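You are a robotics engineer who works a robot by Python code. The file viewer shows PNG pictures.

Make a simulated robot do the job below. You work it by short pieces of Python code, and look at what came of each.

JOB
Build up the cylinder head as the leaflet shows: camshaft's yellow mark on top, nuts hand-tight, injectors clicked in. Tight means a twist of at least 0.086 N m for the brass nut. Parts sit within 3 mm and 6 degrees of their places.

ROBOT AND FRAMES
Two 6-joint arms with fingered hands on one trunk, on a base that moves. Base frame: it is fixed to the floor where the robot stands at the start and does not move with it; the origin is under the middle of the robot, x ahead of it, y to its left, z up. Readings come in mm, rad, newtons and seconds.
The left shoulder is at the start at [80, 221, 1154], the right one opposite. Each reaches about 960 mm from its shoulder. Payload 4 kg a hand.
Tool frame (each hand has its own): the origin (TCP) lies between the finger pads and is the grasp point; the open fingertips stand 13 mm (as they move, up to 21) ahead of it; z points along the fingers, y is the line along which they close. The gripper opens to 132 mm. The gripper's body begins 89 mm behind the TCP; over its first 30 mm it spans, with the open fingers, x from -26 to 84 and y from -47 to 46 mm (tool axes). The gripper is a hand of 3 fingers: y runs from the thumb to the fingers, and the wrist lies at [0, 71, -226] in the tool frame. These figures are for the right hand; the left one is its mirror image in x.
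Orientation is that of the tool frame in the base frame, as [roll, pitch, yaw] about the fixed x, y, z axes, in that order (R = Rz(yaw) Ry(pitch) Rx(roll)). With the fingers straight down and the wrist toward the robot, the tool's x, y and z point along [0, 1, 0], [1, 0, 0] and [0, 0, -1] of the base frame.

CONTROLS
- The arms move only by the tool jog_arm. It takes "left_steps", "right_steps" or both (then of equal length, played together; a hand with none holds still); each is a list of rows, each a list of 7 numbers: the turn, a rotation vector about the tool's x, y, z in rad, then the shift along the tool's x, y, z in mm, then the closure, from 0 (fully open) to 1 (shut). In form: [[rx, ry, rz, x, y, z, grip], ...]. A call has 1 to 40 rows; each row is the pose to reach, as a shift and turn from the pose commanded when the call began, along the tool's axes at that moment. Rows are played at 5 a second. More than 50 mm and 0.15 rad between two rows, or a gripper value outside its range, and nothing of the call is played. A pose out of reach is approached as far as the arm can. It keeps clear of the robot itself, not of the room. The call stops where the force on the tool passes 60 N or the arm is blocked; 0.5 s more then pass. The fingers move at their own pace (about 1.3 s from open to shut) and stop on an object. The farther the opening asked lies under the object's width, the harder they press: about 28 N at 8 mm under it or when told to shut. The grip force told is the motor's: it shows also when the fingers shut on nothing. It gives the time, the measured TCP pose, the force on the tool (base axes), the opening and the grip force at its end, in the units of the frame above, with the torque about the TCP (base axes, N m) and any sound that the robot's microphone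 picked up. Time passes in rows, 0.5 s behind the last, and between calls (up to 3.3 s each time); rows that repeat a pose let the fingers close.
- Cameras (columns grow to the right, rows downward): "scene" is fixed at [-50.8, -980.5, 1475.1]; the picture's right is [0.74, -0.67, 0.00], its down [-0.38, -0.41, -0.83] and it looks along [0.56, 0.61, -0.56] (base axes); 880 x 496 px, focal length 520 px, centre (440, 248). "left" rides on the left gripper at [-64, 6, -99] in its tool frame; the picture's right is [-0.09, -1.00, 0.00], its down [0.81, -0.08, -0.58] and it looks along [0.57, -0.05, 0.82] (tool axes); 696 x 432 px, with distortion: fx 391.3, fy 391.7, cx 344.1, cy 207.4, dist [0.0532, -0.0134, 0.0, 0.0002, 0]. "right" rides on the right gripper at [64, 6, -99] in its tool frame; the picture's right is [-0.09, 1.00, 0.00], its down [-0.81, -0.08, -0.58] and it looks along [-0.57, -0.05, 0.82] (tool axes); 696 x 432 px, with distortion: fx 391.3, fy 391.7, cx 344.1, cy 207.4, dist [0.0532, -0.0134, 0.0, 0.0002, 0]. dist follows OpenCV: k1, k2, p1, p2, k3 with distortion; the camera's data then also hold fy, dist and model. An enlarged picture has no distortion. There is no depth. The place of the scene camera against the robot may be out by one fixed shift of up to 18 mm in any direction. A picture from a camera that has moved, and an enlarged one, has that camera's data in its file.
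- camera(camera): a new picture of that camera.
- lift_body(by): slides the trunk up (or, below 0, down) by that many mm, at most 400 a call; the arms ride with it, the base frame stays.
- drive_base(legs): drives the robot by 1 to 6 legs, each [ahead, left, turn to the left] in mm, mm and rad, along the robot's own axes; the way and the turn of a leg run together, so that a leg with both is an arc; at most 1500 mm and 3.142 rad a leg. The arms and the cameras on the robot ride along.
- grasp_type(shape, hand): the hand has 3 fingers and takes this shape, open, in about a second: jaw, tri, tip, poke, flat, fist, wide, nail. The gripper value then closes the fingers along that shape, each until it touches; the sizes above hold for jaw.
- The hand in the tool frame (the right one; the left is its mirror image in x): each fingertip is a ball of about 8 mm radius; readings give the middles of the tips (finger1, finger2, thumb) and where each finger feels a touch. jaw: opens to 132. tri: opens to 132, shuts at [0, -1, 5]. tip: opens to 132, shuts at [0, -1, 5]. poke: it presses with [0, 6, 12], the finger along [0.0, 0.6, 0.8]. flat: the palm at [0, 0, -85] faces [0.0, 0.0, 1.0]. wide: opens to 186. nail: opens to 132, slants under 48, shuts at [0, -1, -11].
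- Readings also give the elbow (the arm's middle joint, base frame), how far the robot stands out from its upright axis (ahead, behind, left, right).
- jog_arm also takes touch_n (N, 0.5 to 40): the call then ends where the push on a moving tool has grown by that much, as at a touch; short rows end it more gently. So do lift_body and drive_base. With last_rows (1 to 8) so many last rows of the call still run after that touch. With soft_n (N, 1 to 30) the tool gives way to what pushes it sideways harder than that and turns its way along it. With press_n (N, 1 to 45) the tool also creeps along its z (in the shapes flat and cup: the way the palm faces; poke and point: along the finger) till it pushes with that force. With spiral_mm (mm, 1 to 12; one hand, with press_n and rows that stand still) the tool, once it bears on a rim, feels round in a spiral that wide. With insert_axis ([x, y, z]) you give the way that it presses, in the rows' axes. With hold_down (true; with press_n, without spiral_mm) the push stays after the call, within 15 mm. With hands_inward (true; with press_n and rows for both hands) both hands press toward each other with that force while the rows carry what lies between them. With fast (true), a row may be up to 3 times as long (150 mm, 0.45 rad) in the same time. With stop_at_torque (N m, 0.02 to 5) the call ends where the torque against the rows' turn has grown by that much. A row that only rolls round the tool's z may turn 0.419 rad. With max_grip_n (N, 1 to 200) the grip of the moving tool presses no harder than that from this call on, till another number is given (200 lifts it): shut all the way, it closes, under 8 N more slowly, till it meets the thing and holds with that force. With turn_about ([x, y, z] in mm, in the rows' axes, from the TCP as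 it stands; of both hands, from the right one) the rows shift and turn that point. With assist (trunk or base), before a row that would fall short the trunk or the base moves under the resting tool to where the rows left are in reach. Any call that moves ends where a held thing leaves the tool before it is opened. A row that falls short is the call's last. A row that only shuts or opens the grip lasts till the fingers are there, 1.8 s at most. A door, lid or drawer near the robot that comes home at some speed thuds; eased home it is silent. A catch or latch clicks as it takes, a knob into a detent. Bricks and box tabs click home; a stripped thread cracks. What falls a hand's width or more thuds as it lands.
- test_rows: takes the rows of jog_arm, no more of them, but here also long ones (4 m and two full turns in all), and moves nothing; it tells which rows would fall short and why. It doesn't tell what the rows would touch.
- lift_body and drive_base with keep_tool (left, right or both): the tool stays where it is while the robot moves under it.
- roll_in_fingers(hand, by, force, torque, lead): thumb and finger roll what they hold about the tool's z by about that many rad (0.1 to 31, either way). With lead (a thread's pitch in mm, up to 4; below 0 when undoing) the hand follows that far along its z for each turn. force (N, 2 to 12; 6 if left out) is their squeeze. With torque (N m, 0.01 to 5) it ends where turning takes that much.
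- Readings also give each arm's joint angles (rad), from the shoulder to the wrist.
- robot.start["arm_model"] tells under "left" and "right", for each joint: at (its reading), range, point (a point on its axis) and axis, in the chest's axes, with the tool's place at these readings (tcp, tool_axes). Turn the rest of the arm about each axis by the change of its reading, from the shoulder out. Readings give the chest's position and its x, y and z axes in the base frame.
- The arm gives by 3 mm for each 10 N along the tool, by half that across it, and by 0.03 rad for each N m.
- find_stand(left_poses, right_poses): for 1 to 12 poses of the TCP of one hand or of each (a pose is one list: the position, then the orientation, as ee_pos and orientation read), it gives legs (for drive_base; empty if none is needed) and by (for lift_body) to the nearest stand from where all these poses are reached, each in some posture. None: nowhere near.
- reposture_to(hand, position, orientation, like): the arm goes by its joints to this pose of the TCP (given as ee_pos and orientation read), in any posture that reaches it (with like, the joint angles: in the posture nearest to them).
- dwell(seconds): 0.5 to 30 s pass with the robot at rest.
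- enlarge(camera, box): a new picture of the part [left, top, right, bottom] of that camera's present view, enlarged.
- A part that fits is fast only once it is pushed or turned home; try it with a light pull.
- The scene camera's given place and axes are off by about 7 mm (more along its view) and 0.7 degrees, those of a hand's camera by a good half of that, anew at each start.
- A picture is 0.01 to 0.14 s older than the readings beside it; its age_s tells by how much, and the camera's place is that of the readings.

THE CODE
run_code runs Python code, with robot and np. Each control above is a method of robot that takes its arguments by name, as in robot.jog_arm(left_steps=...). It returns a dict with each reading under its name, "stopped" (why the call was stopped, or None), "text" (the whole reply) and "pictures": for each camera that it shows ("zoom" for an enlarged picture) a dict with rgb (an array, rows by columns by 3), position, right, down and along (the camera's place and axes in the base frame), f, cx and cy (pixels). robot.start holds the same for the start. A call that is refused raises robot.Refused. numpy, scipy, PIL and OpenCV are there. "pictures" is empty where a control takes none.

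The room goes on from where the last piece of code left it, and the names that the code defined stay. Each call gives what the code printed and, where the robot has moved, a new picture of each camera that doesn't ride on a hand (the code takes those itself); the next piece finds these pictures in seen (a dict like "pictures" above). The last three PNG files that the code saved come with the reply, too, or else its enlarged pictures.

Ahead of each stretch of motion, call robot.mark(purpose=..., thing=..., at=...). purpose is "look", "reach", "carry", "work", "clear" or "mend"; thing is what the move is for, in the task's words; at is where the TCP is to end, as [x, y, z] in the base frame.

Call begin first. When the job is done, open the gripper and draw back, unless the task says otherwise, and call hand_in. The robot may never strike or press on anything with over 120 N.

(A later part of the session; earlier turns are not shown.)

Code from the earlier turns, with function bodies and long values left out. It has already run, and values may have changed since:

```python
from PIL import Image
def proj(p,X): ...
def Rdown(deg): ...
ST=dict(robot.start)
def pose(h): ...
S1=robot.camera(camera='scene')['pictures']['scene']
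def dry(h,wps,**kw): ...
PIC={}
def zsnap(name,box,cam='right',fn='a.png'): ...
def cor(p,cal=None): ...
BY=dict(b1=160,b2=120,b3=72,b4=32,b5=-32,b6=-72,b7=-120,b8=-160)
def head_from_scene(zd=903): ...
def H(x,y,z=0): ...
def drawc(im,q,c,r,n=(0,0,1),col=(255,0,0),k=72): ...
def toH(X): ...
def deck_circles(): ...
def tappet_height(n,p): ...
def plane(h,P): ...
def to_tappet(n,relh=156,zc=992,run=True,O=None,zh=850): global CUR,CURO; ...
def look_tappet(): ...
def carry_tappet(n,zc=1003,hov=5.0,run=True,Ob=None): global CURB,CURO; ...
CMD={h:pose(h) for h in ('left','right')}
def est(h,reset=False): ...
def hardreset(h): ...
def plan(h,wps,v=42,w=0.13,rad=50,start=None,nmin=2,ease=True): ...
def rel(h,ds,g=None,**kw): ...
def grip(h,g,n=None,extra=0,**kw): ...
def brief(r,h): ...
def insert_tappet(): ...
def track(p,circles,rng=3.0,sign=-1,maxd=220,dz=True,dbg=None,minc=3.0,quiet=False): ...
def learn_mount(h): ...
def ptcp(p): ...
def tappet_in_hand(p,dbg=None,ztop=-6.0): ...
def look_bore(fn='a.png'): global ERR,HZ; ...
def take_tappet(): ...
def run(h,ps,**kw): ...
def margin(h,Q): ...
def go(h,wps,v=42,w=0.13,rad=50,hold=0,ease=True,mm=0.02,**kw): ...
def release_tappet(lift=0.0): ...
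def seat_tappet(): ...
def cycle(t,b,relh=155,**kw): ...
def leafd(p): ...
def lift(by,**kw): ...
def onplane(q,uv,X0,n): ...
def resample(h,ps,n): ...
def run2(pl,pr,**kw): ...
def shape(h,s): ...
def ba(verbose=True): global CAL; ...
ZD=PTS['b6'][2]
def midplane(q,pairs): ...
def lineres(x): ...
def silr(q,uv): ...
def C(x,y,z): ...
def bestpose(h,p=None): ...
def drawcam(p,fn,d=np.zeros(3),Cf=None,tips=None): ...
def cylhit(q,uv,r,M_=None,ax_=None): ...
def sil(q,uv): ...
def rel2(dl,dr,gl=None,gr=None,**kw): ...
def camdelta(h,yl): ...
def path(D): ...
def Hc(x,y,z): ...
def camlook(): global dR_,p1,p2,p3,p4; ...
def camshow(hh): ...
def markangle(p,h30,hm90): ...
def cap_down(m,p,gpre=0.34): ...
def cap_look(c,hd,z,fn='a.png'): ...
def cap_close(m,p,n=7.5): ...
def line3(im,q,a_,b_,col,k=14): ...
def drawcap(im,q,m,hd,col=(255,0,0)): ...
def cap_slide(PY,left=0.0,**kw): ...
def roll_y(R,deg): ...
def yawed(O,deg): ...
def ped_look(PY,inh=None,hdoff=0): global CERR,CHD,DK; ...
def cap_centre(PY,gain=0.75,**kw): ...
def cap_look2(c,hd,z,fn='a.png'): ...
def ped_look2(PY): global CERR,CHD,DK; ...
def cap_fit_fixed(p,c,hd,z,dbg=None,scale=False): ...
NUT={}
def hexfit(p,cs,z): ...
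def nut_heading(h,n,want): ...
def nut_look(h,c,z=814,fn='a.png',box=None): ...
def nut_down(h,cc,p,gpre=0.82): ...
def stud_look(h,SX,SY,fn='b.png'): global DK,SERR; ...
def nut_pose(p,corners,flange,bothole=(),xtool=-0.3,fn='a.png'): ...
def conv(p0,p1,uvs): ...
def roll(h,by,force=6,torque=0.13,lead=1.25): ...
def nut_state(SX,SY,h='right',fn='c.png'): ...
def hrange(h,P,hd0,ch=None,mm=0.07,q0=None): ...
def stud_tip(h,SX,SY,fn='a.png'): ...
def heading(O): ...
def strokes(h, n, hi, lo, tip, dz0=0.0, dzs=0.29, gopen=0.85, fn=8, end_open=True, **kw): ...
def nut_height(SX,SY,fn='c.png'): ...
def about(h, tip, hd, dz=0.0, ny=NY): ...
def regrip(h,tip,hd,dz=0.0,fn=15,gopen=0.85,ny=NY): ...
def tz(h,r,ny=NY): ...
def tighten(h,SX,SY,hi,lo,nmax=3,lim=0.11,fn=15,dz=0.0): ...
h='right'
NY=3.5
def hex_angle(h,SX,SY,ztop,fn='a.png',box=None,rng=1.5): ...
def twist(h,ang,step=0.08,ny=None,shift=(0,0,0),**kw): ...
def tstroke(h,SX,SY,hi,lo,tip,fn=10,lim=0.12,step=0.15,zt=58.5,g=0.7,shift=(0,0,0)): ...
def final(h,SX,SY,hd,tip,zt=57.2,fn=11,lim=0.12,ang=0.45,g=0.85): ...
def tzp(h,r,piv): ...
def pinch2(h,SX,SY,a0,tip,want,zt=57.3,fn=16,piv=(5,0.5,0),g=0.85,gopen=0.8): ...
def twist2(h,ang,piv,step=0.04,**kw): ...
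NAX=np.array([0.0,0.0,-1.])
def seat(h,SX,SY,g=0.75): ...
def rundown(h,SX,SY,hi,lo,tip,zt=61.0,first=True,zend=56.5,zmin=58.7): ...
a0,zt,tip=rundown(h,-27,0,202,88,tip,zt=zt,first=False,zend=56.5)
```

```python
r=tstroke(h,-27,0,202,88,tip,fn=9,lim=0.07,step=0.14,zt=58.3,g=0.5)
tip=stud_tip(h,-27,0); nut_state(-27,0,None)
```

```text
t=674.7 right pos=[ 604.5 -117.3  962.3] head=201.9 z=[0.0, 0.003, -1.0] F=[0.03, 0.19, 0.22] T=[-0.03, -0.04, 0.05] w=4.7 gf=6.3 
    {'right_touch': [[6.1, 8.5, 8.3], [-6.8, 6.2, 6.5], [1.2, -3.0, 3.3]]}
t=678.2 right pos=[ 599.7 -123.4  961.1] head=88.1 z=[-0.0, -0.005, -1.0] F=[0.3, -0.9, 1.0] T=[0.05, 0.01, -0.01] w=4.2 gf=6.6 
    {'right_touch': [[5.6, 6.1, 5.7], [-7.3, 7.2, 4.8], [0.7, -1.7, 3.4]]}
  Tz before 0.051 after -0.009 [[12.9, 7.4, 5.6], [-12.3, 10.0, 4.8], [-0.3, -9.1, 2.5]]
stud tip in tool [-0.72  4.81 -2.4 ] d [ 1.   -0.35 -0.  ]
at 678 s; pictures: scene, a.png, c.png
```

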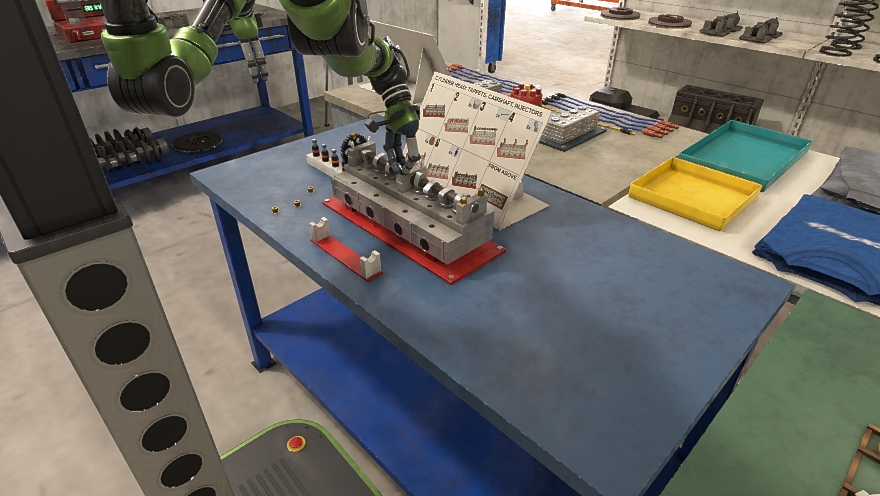

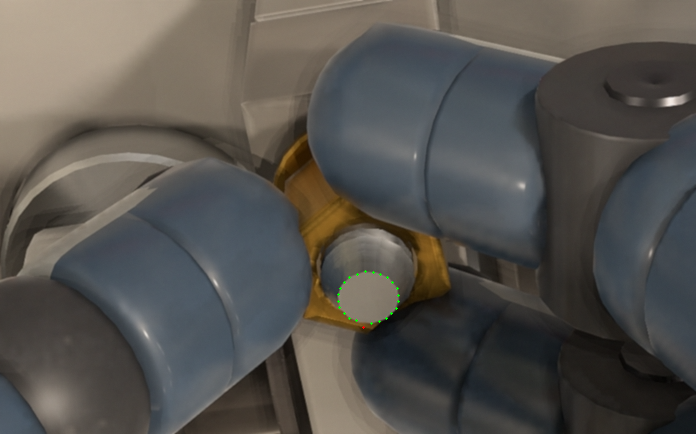

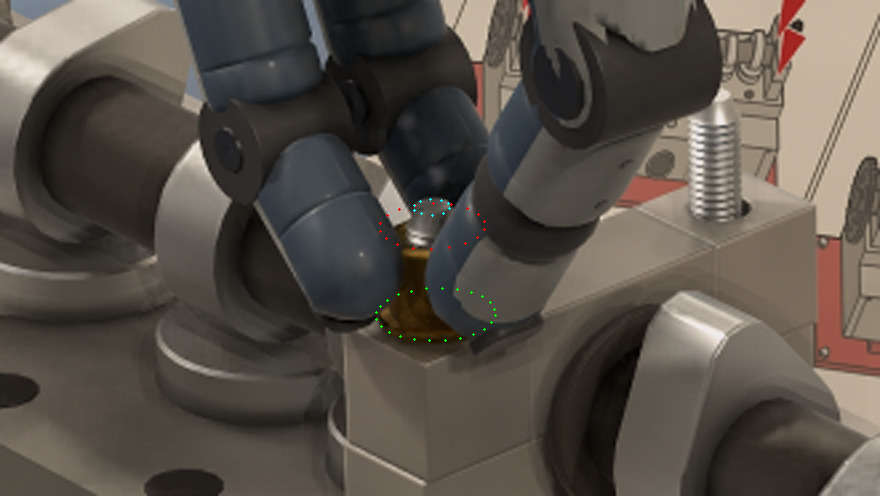

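```python
r=tstroke(h,-27,0,202,88,tip,fn=9,lim=0.06,step=0.12,zt=58.3,g=0.2)
tip=stud_tip(h,-27,0); nut_state(-27,0,None)
```

```text
t=682.0 right pos=[ 602.1 -117.2  962.4] head=202.1 z=[-0.001, 0.001, -1.0] F=[-0.42, 0.34, 0.19] T=[0.0, 0.01, -0.02] w=7.5 gf=4.8 
    {'right_touch': [[6.3, 7.6, 4.6], [-6.1, 3.6, 4.9], [2.2, -3.9, 4.4]]}
t=686.3 right pos=[ 600.4 -124.2  961. ] head=88.8 z=[0.003, -0.004, -1.0] F=[0.3, -0.8, 0.8] T=[0.02, -0.02, 0.09] w=5.0 gf=9.3 STOP: stopped in row 17 (right hand): the torque grew by the amount asked; the commanded pose is now the measured one
    {'right_touch': [[5.0, 6.7, 3.6], [-6.6, 5.7, 5.6], [2.3, -3.1, 3.3]]}
  Tz before -0.018 after 0.091 [[12.4, 8.2, 3.8], [-11.7, 9.0, 4.5], [-0.3, -10.5, 2.9]]
stud tip in tool [-0.65  4.25 -1.22] d [ 2.08 -0.32 -0.  ]
at 686 s; pictures: scene, a.png, c.png
```

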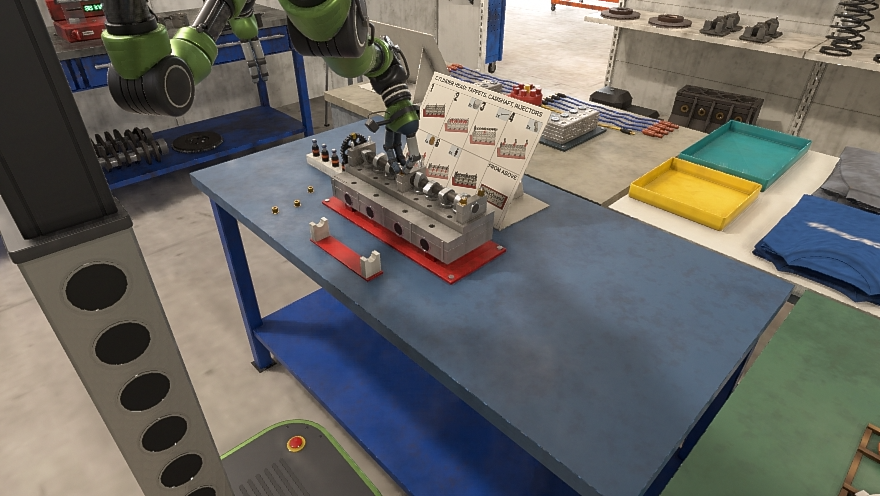

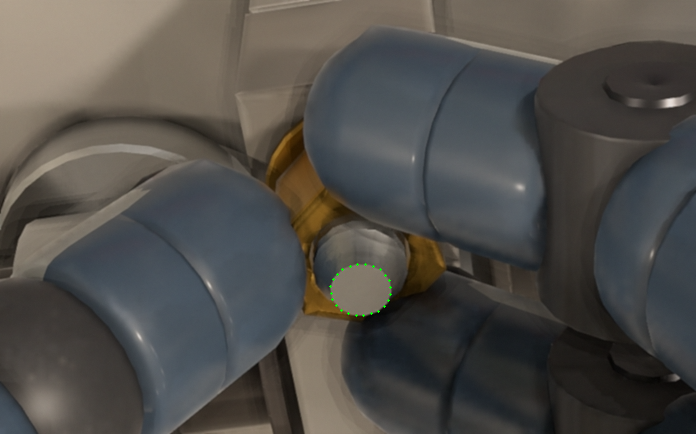

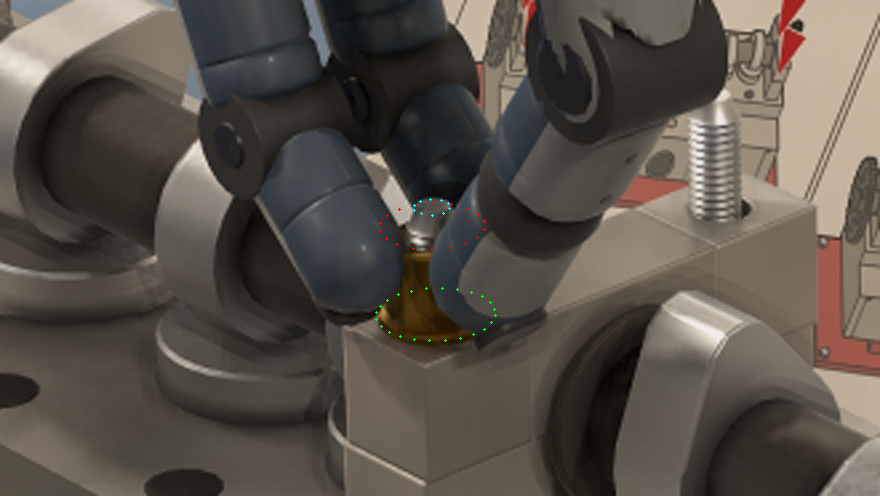

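```python
def finish(h,SX,SY,want,zt=57.5,fn=16,lim=0.15,opened=False):
    if not opened: r=rel(h,[[0,0,0]],[0.8])
    a0,z_,tip=hex_angle(h,SX,SY,55.8)
    hd=pinch2(h,SX,SY,a0,tip,want,zt=zt,piv=(5,2,0))
    a0,z_,tip=hex_angle(h,SX,SY,55.8)
    if not(2.8<tip[0]<7.2 and -1<tip[1]<5): print('off'); return tip,None
    r=grip(h,1.0,fn,extra=1); piv=(tip[0]+0.3,tip[1]+0.5,0); print('Tz0',round(tzp(h,r,piv),3))
    r=twist2(h,0.40,piv,stop_at_torque=lim)
    zsnap('n3z',[280,105,410,215] if h=='right' else [270,105,400,215],h,'b.png'); nut_state(SX,SY,None); return tip,r
tip,r=finish(h,-27,0,125)
```

```text
t=687.8 right pos=[ 600.3 -124.   960.9] head=88.6 z=[0.002, -0.005, -1.0] F=[0.18, -0.11, 0.49] T=[-0.03, 0.03, 0.02] w=28.2 gf=0.1 
flat normal 45.0 top z 55.7 score 39.9 tip [-0.75  4.07 -1.41] 
t=688.9 right pos=[ 606.3 -118.1  961.2] head=143.3 z=[0.002, 0.004, -1.0] F=[0.4, -0.1, 0.0] T=[-0.04, -0.01, -0.02] w=28.2 gf=0.0 
flat normal 45.0 top z 55.7 score 47.5 tip [ 4.39  3.89 -2.07] 
t=691.3 right pos=[ 606.7 -118.4  960.8] head=143.3 z=[0.002, 0.004, -1.0] F=[0.71, -0.34, 0.15] T=[0.0, -0.01, 0.0] w=5.2 gf=15.1 
    {'right_touch': [[8.0, 9.5, 5.1], None, [2.2, -1.8, 3.8]]}
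[[12.0, 14.9, 5.4], [-12.2, 1.4, 2.1], [0.5, -8.5, 3.0]]
Tz0 -0.003
t=694.9 right pos=[ 606.  -119.8  961. ] head=120.9 z=[0.004, -0.002, -1.0] F=[4.6, -2.6, 0.1] T=[0.0, -0.01, 0.15] w=4.4 gf=15.6 
    {'right_touch': [[7.6, 10.3, 5.0], None, [2.8, -2.4, 2.9]]}
Tz 0.14 [[12.0, 13.8, 5.0], [-11.8, -0.2, 2.3], [0.5, -8.5, 3.0]]
at 695 s; pictures: scene, a.png, b.png, c.png
```

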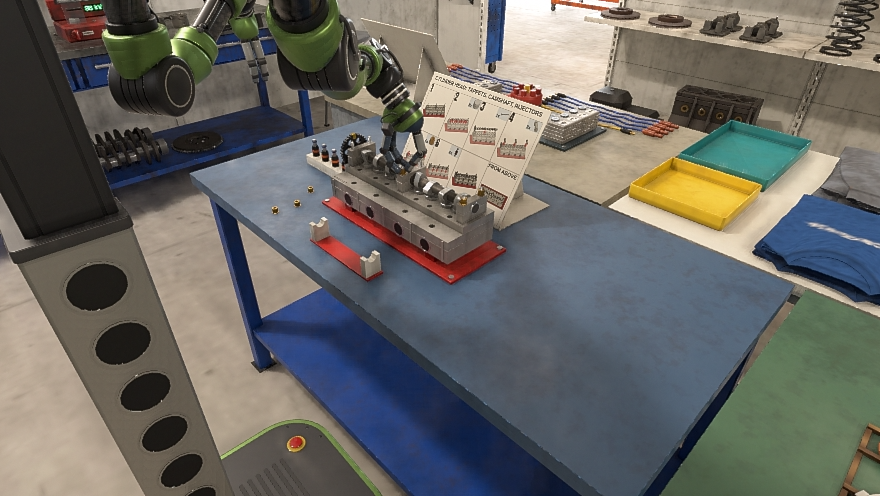

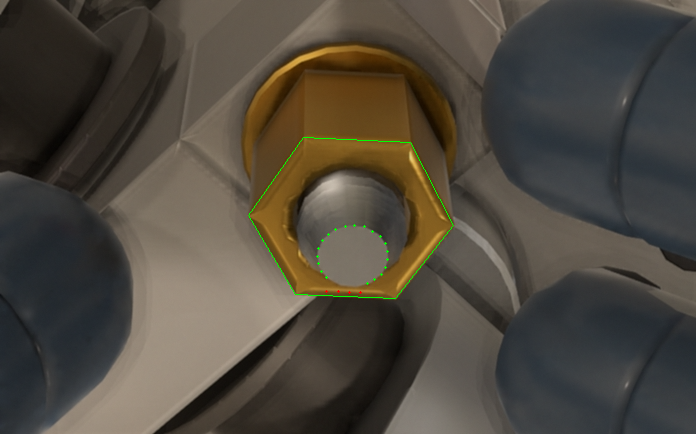

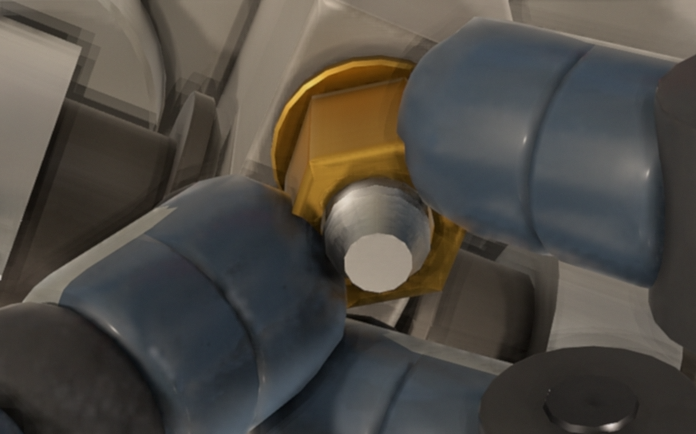

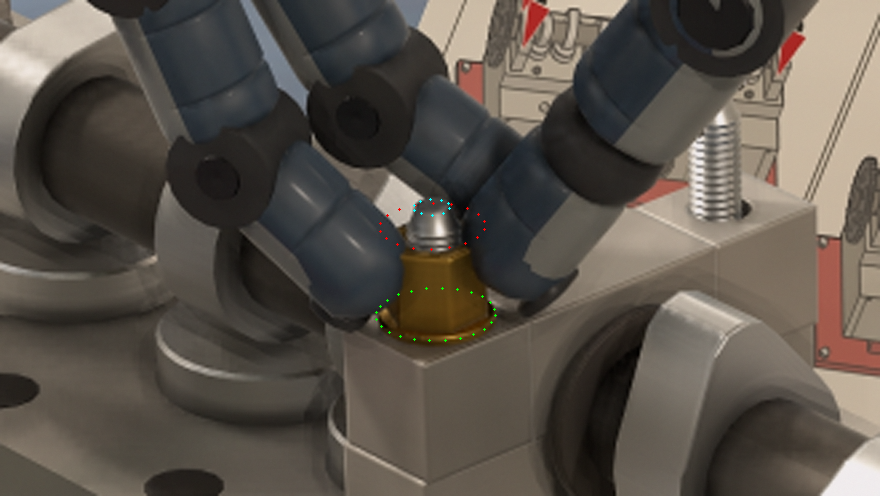

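```python
uv=proj(cor(S1),H(-27,0,75)); pT=zsnap('side',[uv[0]-35,uv[1]-22,uv[0]+40,uv[1]+20],'scene','a.png'); PT=pose('right'); FT=np.array(ST['right_fingertips'])
uv=proj(cor(S1),H(0,205,45)); zsnap('spr',[uv[0]-30,uv[1]-18,uv[0]+30,uv[1]+16],'scene','b.png')
print(BY)
```

```text
{'b1': 160, 'b2': 120, 'b3': 72, 'b4': 32, 'b5': -32, 'b6': -72, 'b7': -120, 'b8': -160}
at 695 s; pictures: a.png, b.png
```

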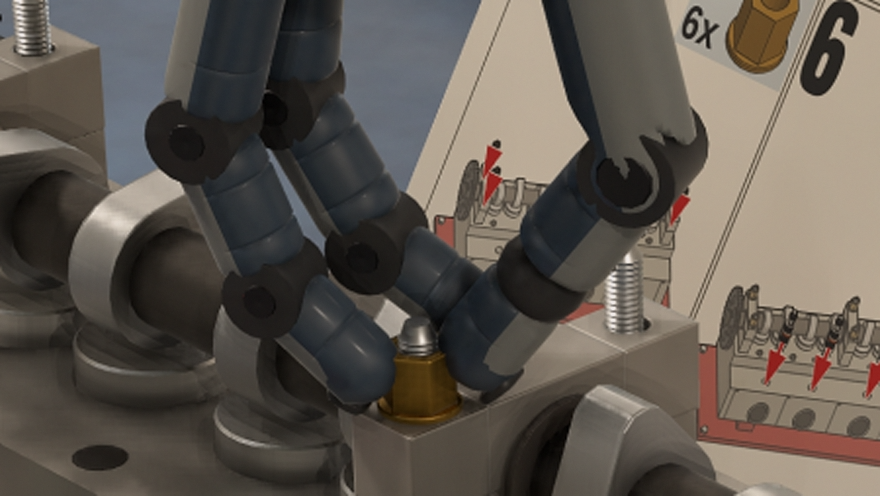

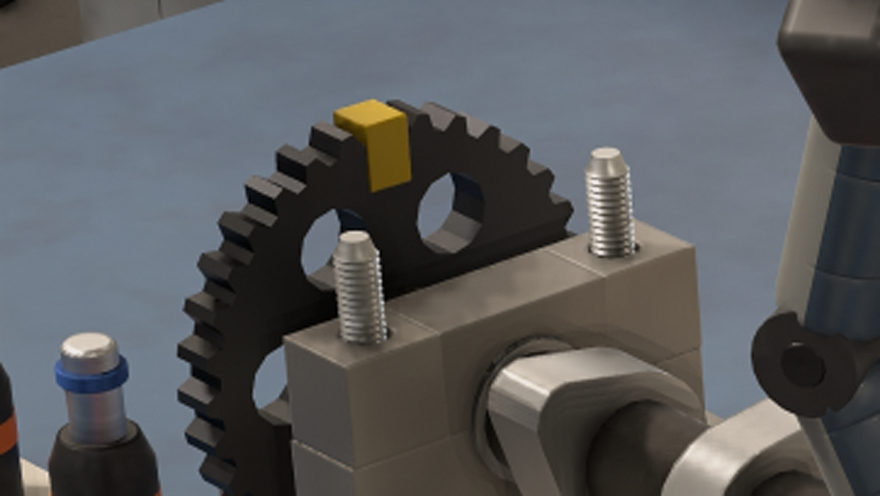

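```python
q=cor(pT); P,O=PT
def tl(uv,x): return (O.T@(onplane(q,uv,P+O@[x,0,0],O[:,0])-P)).round(1)
print(FT)
print('thumb',tl((480,350),0),tl((541,277),0),tl((622,185),9),tl((645,172),0))
print('f1',tl((357,370),12),tl((260,301),21),tl((183,145),21))
print('f2',tl((362,257),-3),tl((268,110),-3))
print('stud tip',tl((418,324),5))
# sprocket outline check
p=PIC['spr']; q2=cor(p); n=H(0,1)-H(0,0)
for uv in ((365,140),(408,120),(293,165),(255,197),(497,135),(555,178),(193,350)): 
    x=toH(onplane(q2,uv,H(0,220),n)); print(x.round(1),round(np.hypot(x[0],x[2]-25),1))
```

```text
[[ 12.   13.8   5. ]
 [-11.8  -0.2   2.3]
 [  0.5  -8.5   3. ]]
thumb [ 0.  -6.5  3.1] [ -0.  -19.7 -14.2] [  9.  -39.9 -39.8] [  0.  -41.3 -38.8]
f1 [12.  14.5  4.9] [ 21.   30.1 -11.5] [ 21.   44.1 -41.8]
f2 [ -3.   18.5 -11.7] [ -3.   36.6 -40. ]
stud tip [ 5.   4.2 -3.1]
[ -3.8 220.   64.1] 39.3
[  5.5 220.   65.2] 40.5
[-19.2 220.   63.8] 43.3
[-27.6 220.   60.3] 44.8
[ 24.1 220.   57.2] 40.3
[ 35.9 220.   45.9] 41.5
[-43.5 220.   36.7] 45.1
at 695 s; pictures: none, as the robot has not moved
```

```python
def fcaps(dt=0,df=0,yt=-9.5,yf=9.5):
    C=[]
    T=[np.array([0,yt-dt,3.3]),np.array([0,yt-12.5-0.8*dt,-14.2]),np.array([0,yt-32-0.5*dt,-39])]; C+=[(T[0],T[1],8,'t'),(T[1],T[1],9,'tk'),(T[1],T[2],9,'t2')]
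    for x in (12,-12):
        F=[np.array([x,yf+df,5]),np.array([x,yf+17+0.8*df,-11.5]),np.array([x,yf+32+0.5*df,-41])]; C+=[(F[0],F[1],8,'f'),(F[1]+[-5,0,0],F[1]+[5,0,0],9,'fk'),(F[1],F[2],9,'f2')]
    return C
def sprd(P,O,C,r=42.5,y0=220.3):
    best=(99,'')
    for a,b,rr,n in C:
        for t in np.linspace(0,1,9):
            x=toH(P+O@(a+(b-a)*t)); dr=max(np.hypot(x[0],x[2]-25)-r,0); dy=max(y0-x[1],x[1]-y0-11,0); d=np.hypot(dr,dy)-rr
            if d<best[0]: best=(round(d,1),n)
    return best
for SX in (-27,27):
    print('stud',SX)
    for hd in range(-160,-40,10):
        O=Rdown(hd); out=[]
        for z in (62,58.5):
            P=H(SX,192,z)-O@[0,4.3,0]; P2=H(SX,192,z)-O@[0,3,0]
            out+=[sprd(P,O,fcaps()),sprd(P2,O,fcaps(6,6))]
        print(hd,'thumb',hd+180,[(float(a),b) for a,b in out])
```

```text
stud -27
-160 thumb 20 [(11.2, 'f'), (12.2, 'tk'), (10.7, 'f'), (11.0, 'tk')]
-150 thumb 30 [(9.4, 'tk'), (7.9, 'tk'), (8.0, 'tk'), (6.4, 'tk')]
-140 thumb 40 [(6.3, 't2'), (4.4, 'tk'), (4.5, 'tk'), (2.5, 't2')]
-130 thumb 50 [(4.0, 'tk'), (1.9, 't'), (1.8, 't2'), (-0.5, 'tk')]
-120 thumb 60 [(2.9, 't'), (-0.1, 't'), (0.2, 'tk'), (-1.9, 't')]
-110 thumb 70 [(2.2, 't'), (-1.1, 't'), (0.1, 't2'), (-2.9, 't')]
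-100 thumb 80 [(2.3, 't'), (-1.0, 't'), (0.3, 't'), (-2.9, 't')]
-90 thumb 90 [(3.1, 't'), (-0.2, 't'), (1.1, 't'), (-2.0, 't')]
-80 thumb 100 [(4.4, 't'), (1.2, 't'), (2.6, 't'), (-0.4, 't')]
-70 thumb 110 [(6.1, 't'), (3.2, 't'), (4.5, 't'), (1.7, 't')]
-60 thumb 120 [(8.1, 't'), (5.5, 't'), (6.7, 't'), (4.2, 't')]
-50 thumb 130 [(10.3, 't'), (8.1, 't'), (9.1, 't'), (7.0, 't')]
stud 27
-160 thumb 20 [(10.4, 'f'), (12.5, 'fk'), (9.9, 'fk'), (11.8, 'fk')]
-150 thumb 30 [(12.1, 'f'), (15.4, 't'), (12.1, 'f'), (14.3, 't')]
-140 thumb 40 [(13.5, 't'), (12.3, 't'), (12.7, 't'), (11.3, 't')]
-130 thumb 50 [(11.4, 't'), (9.4, 't'), (10.3, 't'), (8.3, 't')]
-120 thumb 60 [(9.2, 't'), (6.7, 't'), (7.9, 't'), (5.6, 't')]
-110 thumb 70 [(7.1, 't'), (4.3, 't'), (5.6, 't'), (3.0, 't')]
-100 thumb 80 [(5.2, 't'), (2.2, 't'), (3.5, 't'), (0.7, 't')]
-90 thumb 90 [(3.7, 't'), (0.4, 't'), (1.9, 't'), (-1.3, 't')]
-80 thumb 100 [(2.6, 't'), (-0.8, 't'), (0.6, 't'), (-2.6, 't')]
-70 thumb 110 [(2.1, 't'), (-1.2, 't'), (0.1, 't'), (-3.1, 't')]
-60 thumb 120 [(2.5, 't'), (-0.7, 't'), (-0.0, 't2'), (-2.6, 't')]
-50 thumb 130 [(3.4, 't2'), (0.8, 't'), (0.8, 'tk'), (-1.4, 'tk')]
at 695 s; pictures: none, as the robot has not moved
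```

```python
robot.mark(purpose='clear',thing='brass nut',at=H(-27,0,62).tolist())
r=rel('right',[[0,0,0],[0,0,3]],[0.8,0.8])
a0,zt,tip=hex_angle('right',-27,0,55.7)
robot.mark(purpose='reach',thing='brass nut',at=(NUT['n5'][0]+[0,0,25]).tolist())
shape('left','tip')
P,O=CMD['right']; wr=[(P+[0,0,28],O,0.8),(P+[-70,-70,70],O,0.78),(np.array([440,-430,1060.]),Rdown(122),0.75)]
h='left'; hd=nut_heading(h,'n5',-95); On=Rdown(hd); c=NUT['n5'][0]; NT=np.array([0.0,3.3,1.8]); Pn=c-On@NT
wl=[(Pn+[10,15,90],On,0.74),(Pn+[0,0,25],On,0.75)]
pr,Q=dry('right',wr,v=42,rad=25); pl,Q=dry('left',wl,v=42,rad=40); print(hd)
```

```text
t=697.4 right pos=[ 604.3 -119.2  964.6] head=120.3 z=[0.002, -0.002, -1.0] F=[0.1, 0.3, 0.6] T=[-0.02, -0.03, 0.01] w=26.0 gf=0.0 
flat normal 38.0 top z 55.8 score 43.9 tip [3.22 3.7  0.95] 
tip 131.2 [[-11.6, 71.7, 6.4], [11.5, 72.6, 5.8], [-0.2, -73.0, 5.2]]
right rows 11 ikerr 0.0 qmin [-0.75 -0.32  0.93 -0.73 -1.87 -1.97] qmax [-0.29  0.54  2.21 -0.67 -1.63 -1.33] low elbow [ 168. -440. 1205.]
{'ped2': (3, 'fing', 0), 'cam': (16, 'fing', 0)}
left rows 9 ikerr 0.0 qmin [ 0.35 -0.21  1.45 -0.72 -1.46 -2.42] qmax [ 0.61 -0.09  2.09 -0.45 -1.33 -1.37] low elbow [ 159.   -1. 1205.]
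{'table': (28, 'fing', 8)}
-70.03111237731628
at 698 s; pictures: scene, a.png
```

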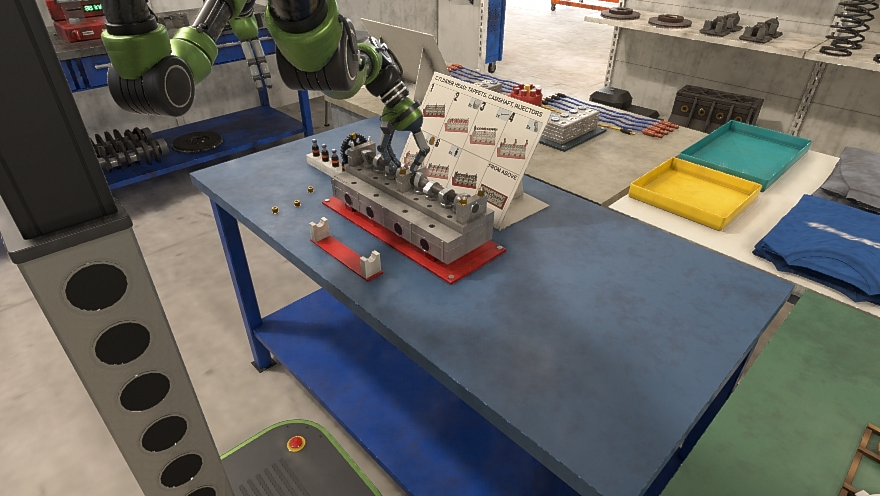

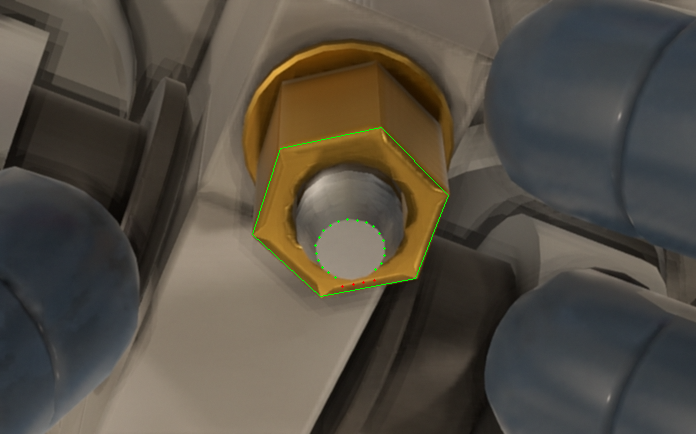

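```python
robot.mark(purpose='reach',thing='brass nut',at=(Pn+[0,0,25]).tolist())
r=run2(pl,pr)
cc,p=nut_look(h,c)
```

```text
t=701.2 left pos=[393.3 159.7 843.2] head=289.9 z=[-0.002, -0.001, -1.0] F=[0.0, 0.0, -0.2] T=[0.0, -0.01, 0.03] w=31.3 gf=0.0 
t=701.2 right pos=[ 436.9 -429.3 1059.9] head=121.8 z=[0.003, 0.003, -1.0] F=[0.0, -0.8, 0.4] T=[0.01, -0.03, 0.01] w=32.4 gf=0.1 
nut [395.57 156.73 814.  ] r 4.23 0.02 in tool [ 0.75  1.79 27.74]
at 701 s; pictures: scene, a.png
```

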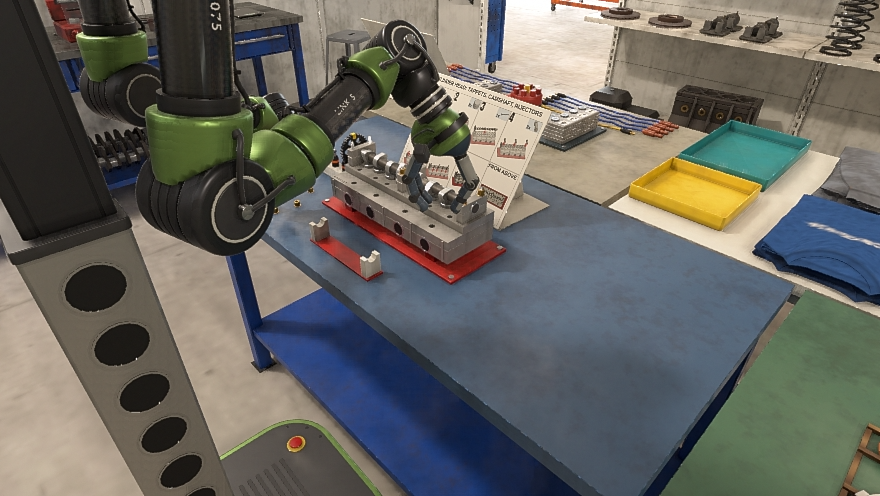

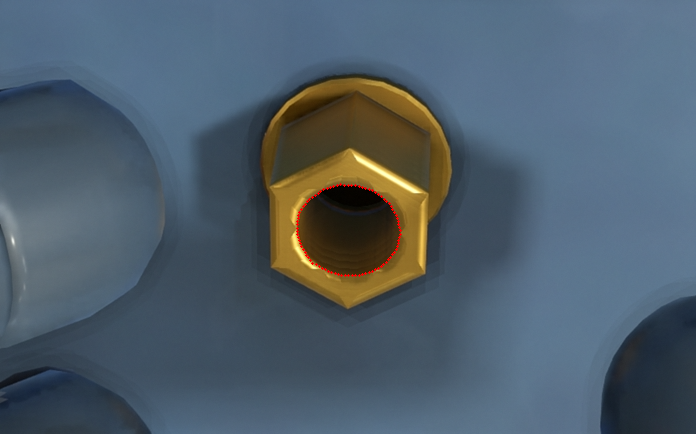

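```python
robot.mark(purpose='reach',thing='brass nut',at=(cc-On@NT).tolist())
nut_down(h,cc,p); cc,p=nut_look(h,cc)
```

```text
t=702.8 left pos=[395.3 161.7 816.2] head=289.9 z=[-0.001, -0.003, -1.0] F=[-0.7, 0.6, -1.2] T=[0.02, 0.02, -0.01] w=23.2 gf=0.0 
nut [396.1  157.02 814.  ] r 4.26 0.03 in tool [-1.08  2.47  1.48]
at 703 s; pictures: scene, a.png
```

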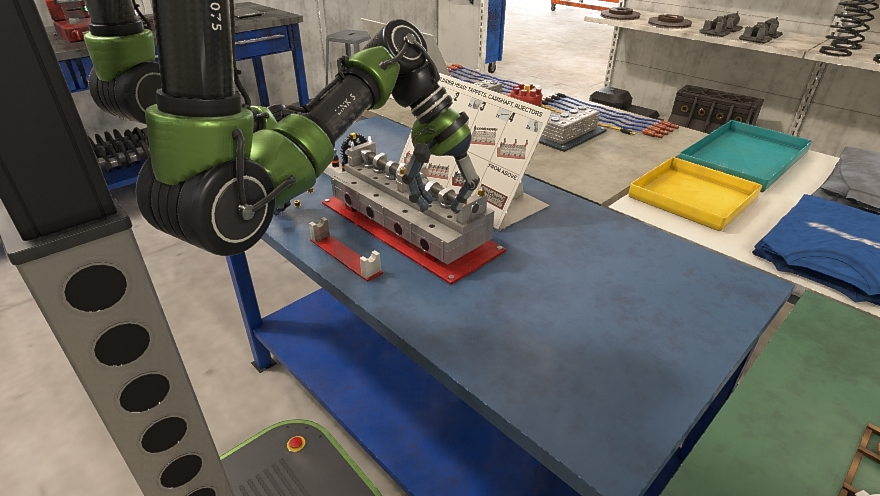

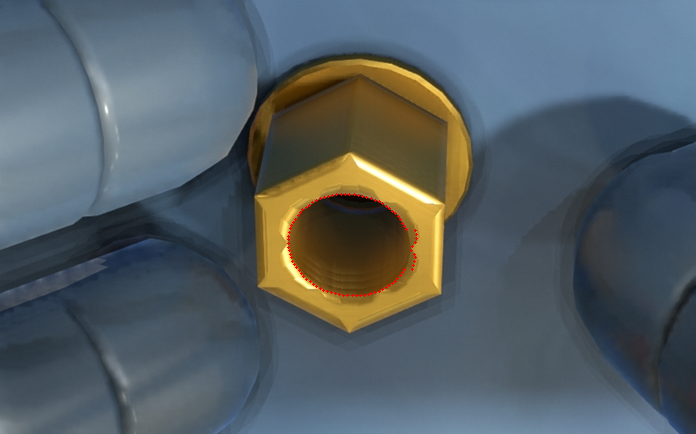

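```python
robot.mark(purpose='carry',thing='brass nut',at=H(27,0,83).tolist())
r=rel(h,[[0,0,-1.2],[0,0,-1.2],[0,0,-1.2]],[0.86,1,1],max_grip_n=5); print(ST['left_fingertips'])
cc,p=nut_look(h,cc,box=[255,115,385,215]); P,O=ptcp(p); NTOP=O.T@(cc-P)
print(hrange(h,H(27,0,83),-110),hrange(h,H(27,0,59),-110))
```

```text
t=704.8 left pos=[395.5 161.2 815.8] head=289.9 z=[-0.001, -0.003, -1.0] F=[0.06, -0.01, 0.82] T=[-0.02, -0.04, 0.02] w=1.8 gf=3.7 
    {'left_touch': [[-5.6, 5.4, 6.7], [6.1, 5.9, 6.8], [-0.6, -2.9, 3.6]]}
[[-11.8, 8.8, 6.3], [12.0, 8.9, 4.2], [-0.4, -9.6, 4.0]]
nut [395.71 157.53 814.  ] r 4.31 0.08 in tool [-0.57  1.18  0.68]
[-70, -182] [-54, -182]
at 705 s; pictures: scene, a.png
```

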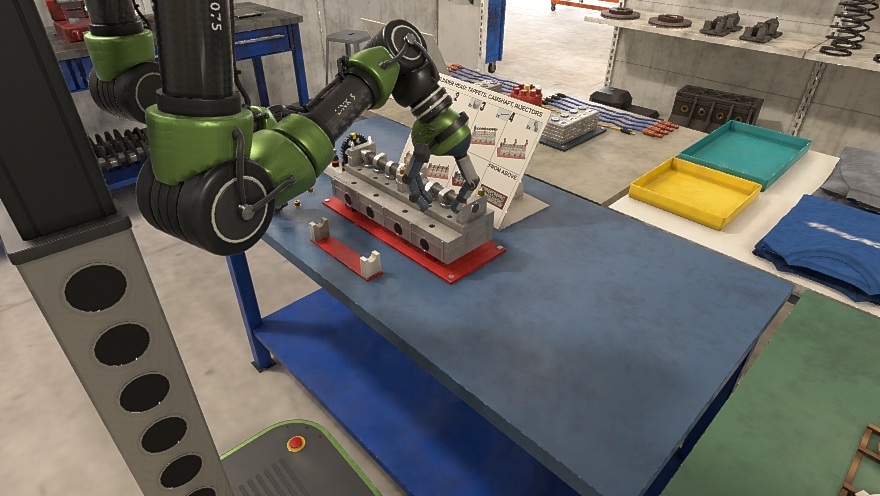

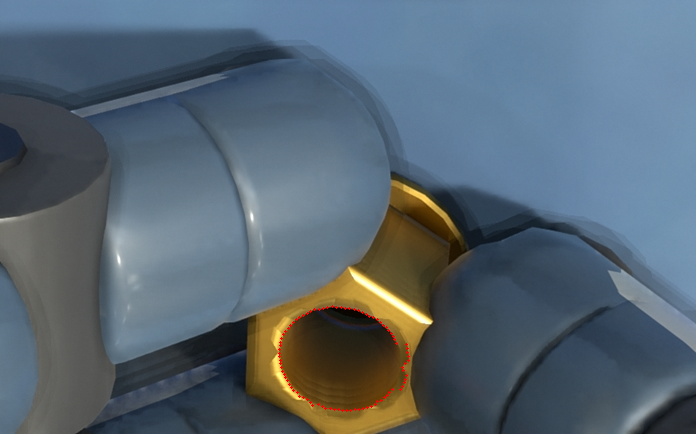

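```python
TOFF={'right':np.zeros(3),'left':np.array([0.2,2.4,0])}
BOX={'right':[285,110,415,215],'left':[255,128,385,233]}
_hex=hex_angle
def hex_angle(h,SX,SY,ztop,fn='a.png',rng=1.5):
    a0,z,t=_hex(h,SX,SY,ztop,fn,BOX[h],rng); return a0,z,t+TOFF[h]
def stud_tip(h,SX,SY,fn='a.png'):
    p=zsnap('n3z',BOX[h],h,None); q=cor(p); dbg=p['rgb'].copy()
    d=track(p,[(H(SX,SY,61),2.55)],rng=3,sign=1,dz=False,quiet=True,dbg=dbg,minc=1.5)
    P,O=ptcp(p); t=O.T@(H(SX,SY,61)+(0 if d is None else d)-P)+TOFF[h]; Image.fromarray(dbg).save(fn); print('stud tip in tool',t,'d',d); return t
def stud_look(h,SX,SY,fn='b.png'):
    global SERR,DK
    b1,b2=([150,40,470,240],[230,220,500,390]) if h=='right' else ([200,40,540,250],[180,220,470,400])
    p=zsnap('tmp',b1,h,None); p2=zsnap('tmp2',b2,h,None); dbg=p['rgb'].copy()
    DK=track([p,p2],deck_circles(),maxd=300,rng=3,dbg=dbg)
    if DK is None: DK=np.zeros(3)
    P,O=ptcp(p); bot=P+O@(NTOP-14*NAX); SERR=bot-H(SX,SY,61)-DK; print('nut bottom rel. stud tip',SERR); q=cor(p)
    for s in (1,-1): drawc(dbg,q,H(27*s,SY,44)+DK,4.5,col=(0,255,0),k=14); drawc(dbg,q,H(27*s,SY,61)+DK,2.6,col=(0,255,0),k=10)
    drawc(dbg,q,bot,8.5,O@NAX,k=24); Image.fromarray(dbg).save(fn)
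NAX=np.array([0.0,0.0,-1.]); NTOP=np.array([-0.55,1.2,0.7])
P,O=CMD[h]; Os=Rdown(-76); Ps=H(27,0,61+9)-Os@(NTOP-12.5*NAX)
wps=[(P+[0,0,30],O,1),(P+[70,-90,160],Rdown(-84),1),(Ps+[-60,45,22],Rdown(-88),1),(Ps+[0,0,12],Rdown(-81),1),(Ps,Os,1)]
ps,Q=dry(h,wps,v=38,rad=25); print(margin(h,Q))
```

```text
left rows 15 ikerr 0.0 qmin [-0.34 -0.21  1.04 -0.73 -1.89 -1.55] qmax [ 0.35  0.48  1.82 -0.6  -1.3  -1.08] low elbow [ 150.   -5. 1206.]
{'table': (19, 'fing', 0), 'ped2': (6, 'fing', 14), 'cam': (20, 'fing', 14)}
[1.51 0.94 0.75 2.13 0.11 1.45]
at 705 s; pictures: none, as the robot has not moved
```

```python
robot.mark(purpose='carry',thing='brass nut',at=Ps.tolist())
r=go(h,wps,v=38,rad=25)
p=zsnap('n',BOX[h],h,'a.png'); stud_look(h,27,0); nut_state(27,0,None)
```

```text
t=708.4 left pos=[ 653.1 -115.4  986.9] head=284.3 z=[0.005, 0.004, -1.0] F=[-0.5, 0.2, -0.2] T=[0.01, -0.03, 0.0] w=2.0 gf=3.4 
    {'left_touch': [[-5.8, 5.5, 7.7], [6.3, 6.1, 6.4], [-0.3, -4.5, 4.7]]}
track [-0.12 -0.72  0.97] inliers 86 / 96
nut bottom rel. stud tip [ 0.6  -2.06  7.55]
at 708 s; pictures: scene, a.png, b.png, c.png
```

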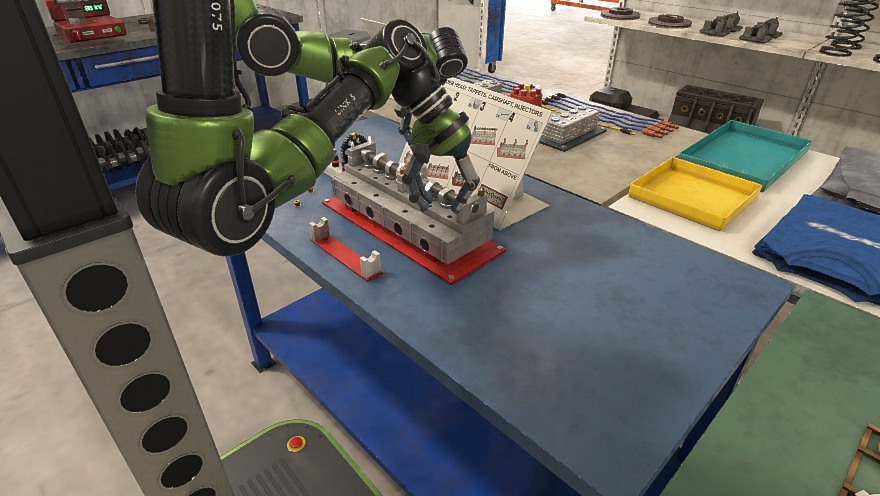

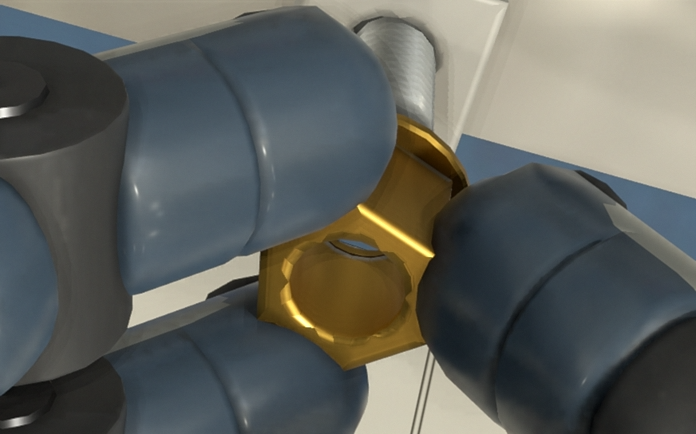

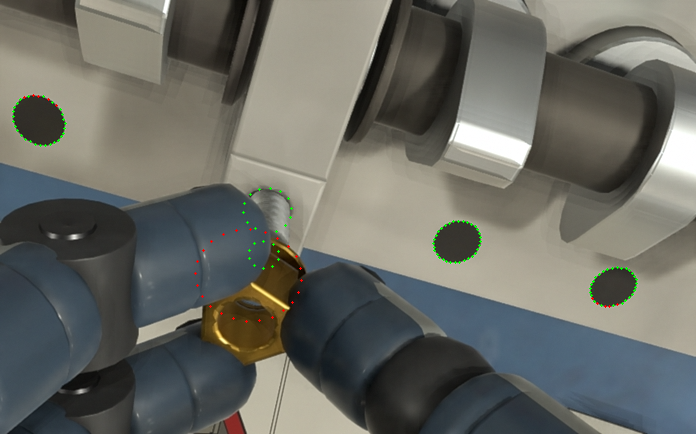

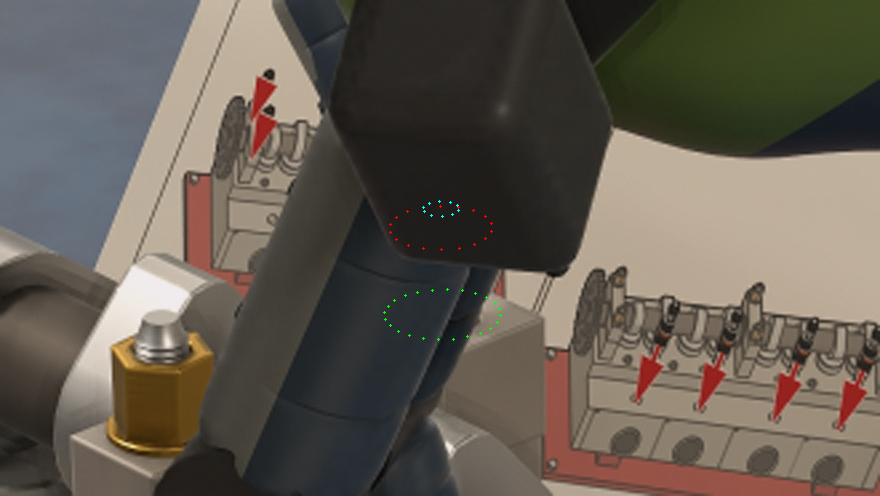

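```python
tip=seat(h,27,0)
```

```text
t=709.7 left pos=[ 652.9 -111.7  982.3] head=284.3 z=[0.005, 0.004, -1.0] F=[0.6, -0.4, -0.4] T=[0.03, 0.0, 0.01] w=1.7 gf=3.5 
    {'left_touch': [[-6.2, 5.0, 5.7], [5.7, 5.3, 6.2], [-0.8, -3.7, 4.7]]}
track [-0.61 -0.04  0.62] inliers 74 / 89
nut bottom rel. stud tip [ 0.75 -0.21  4.05]
t=712.1 left pos=[ 652.7 -112.9  965.5] head=284.3 z=[0.004, 0.002, -1.0] F=[-1.0, -0.7, -0.2] T=[-0.02, 0.01, -0.01] w=1.8 gf=5.2 STOP: stopped in row 10 (left hand): the force on the tool changed by as much as was asked; the commanded pose now lies on the row's line, as far along as the tool got
    {'left_touch': [[-6.0, 6.7, 12.0], [5.9, 7.1, 10.6], [-0.4, -4.0, 3.8]]}
stud tip in tool [0.66 3.54 2.06] d [ 1.35 -0.53 -0.  ]
at 712 s; pictures: scene, b.png, a.png, c.png
```

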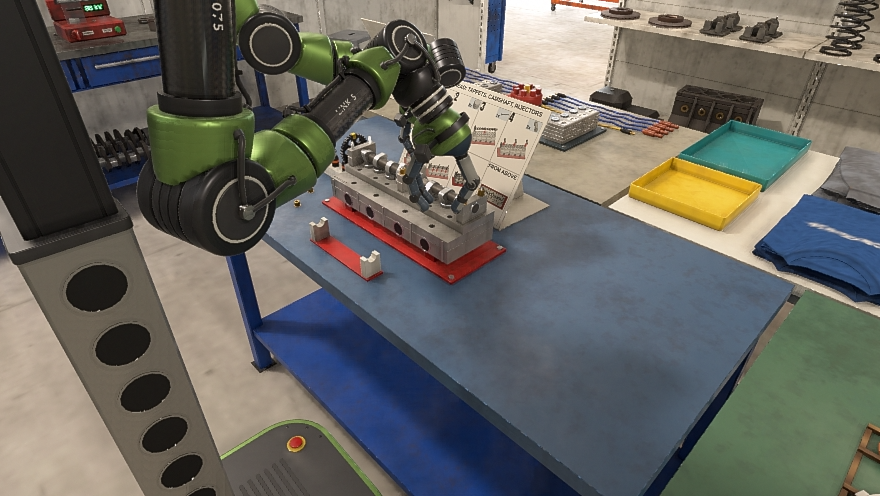

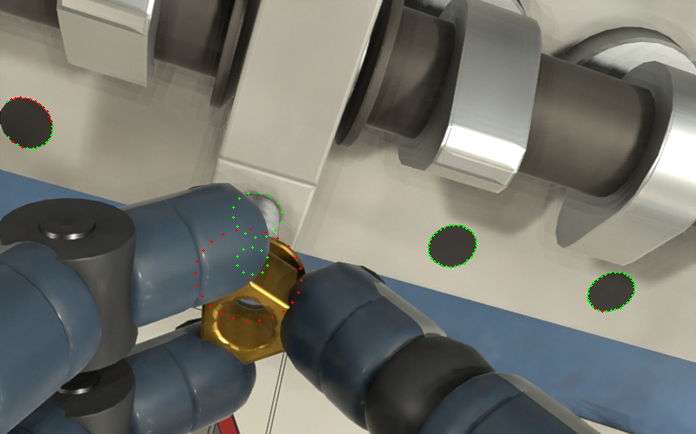

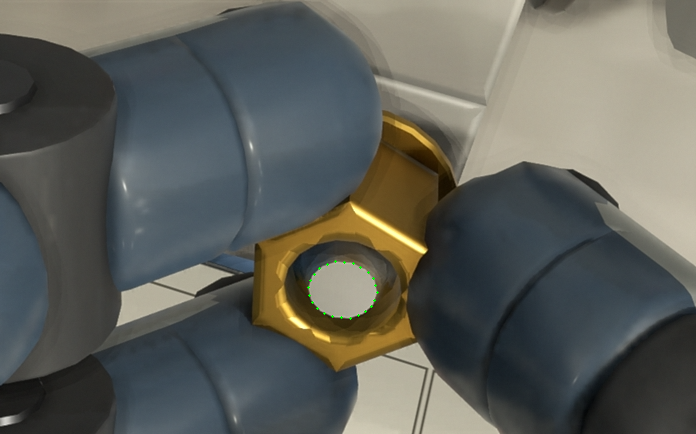

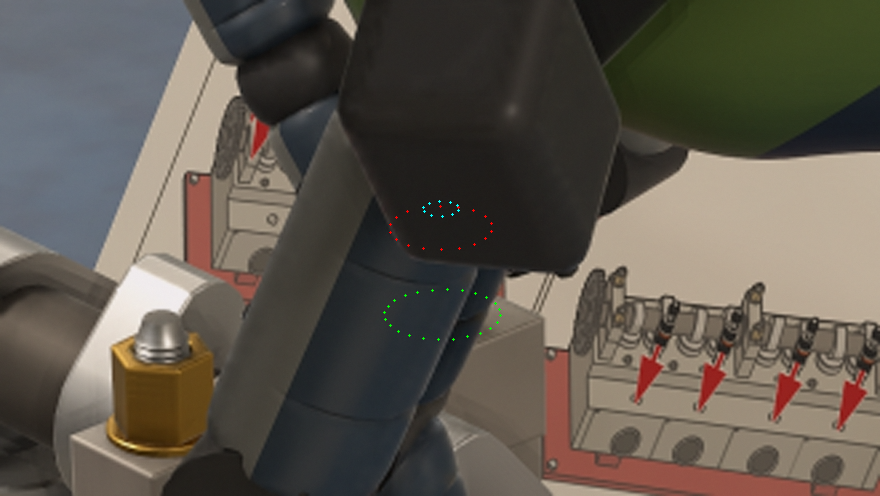

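```python
a0,zt,tip=rundown(h,27,0,-63,-177,tip*[0.4,1,1],zend=58.5)
```

```text
t=724.5 left pos=[ 656.8 -116.7  964.8] head=182.7 z=[0.001, -0.003, -1.0] F=[0.0, -0.4, 0.1] T=[-0.02, 0.02, -0.01] w=20.8 gf=0.1 
flat normal 39.0 top z 58.2 score 9.6 tip [-3.54  3.39 -1.13] 
check
at 725 s; pictures: scene, a.png, c.png
```

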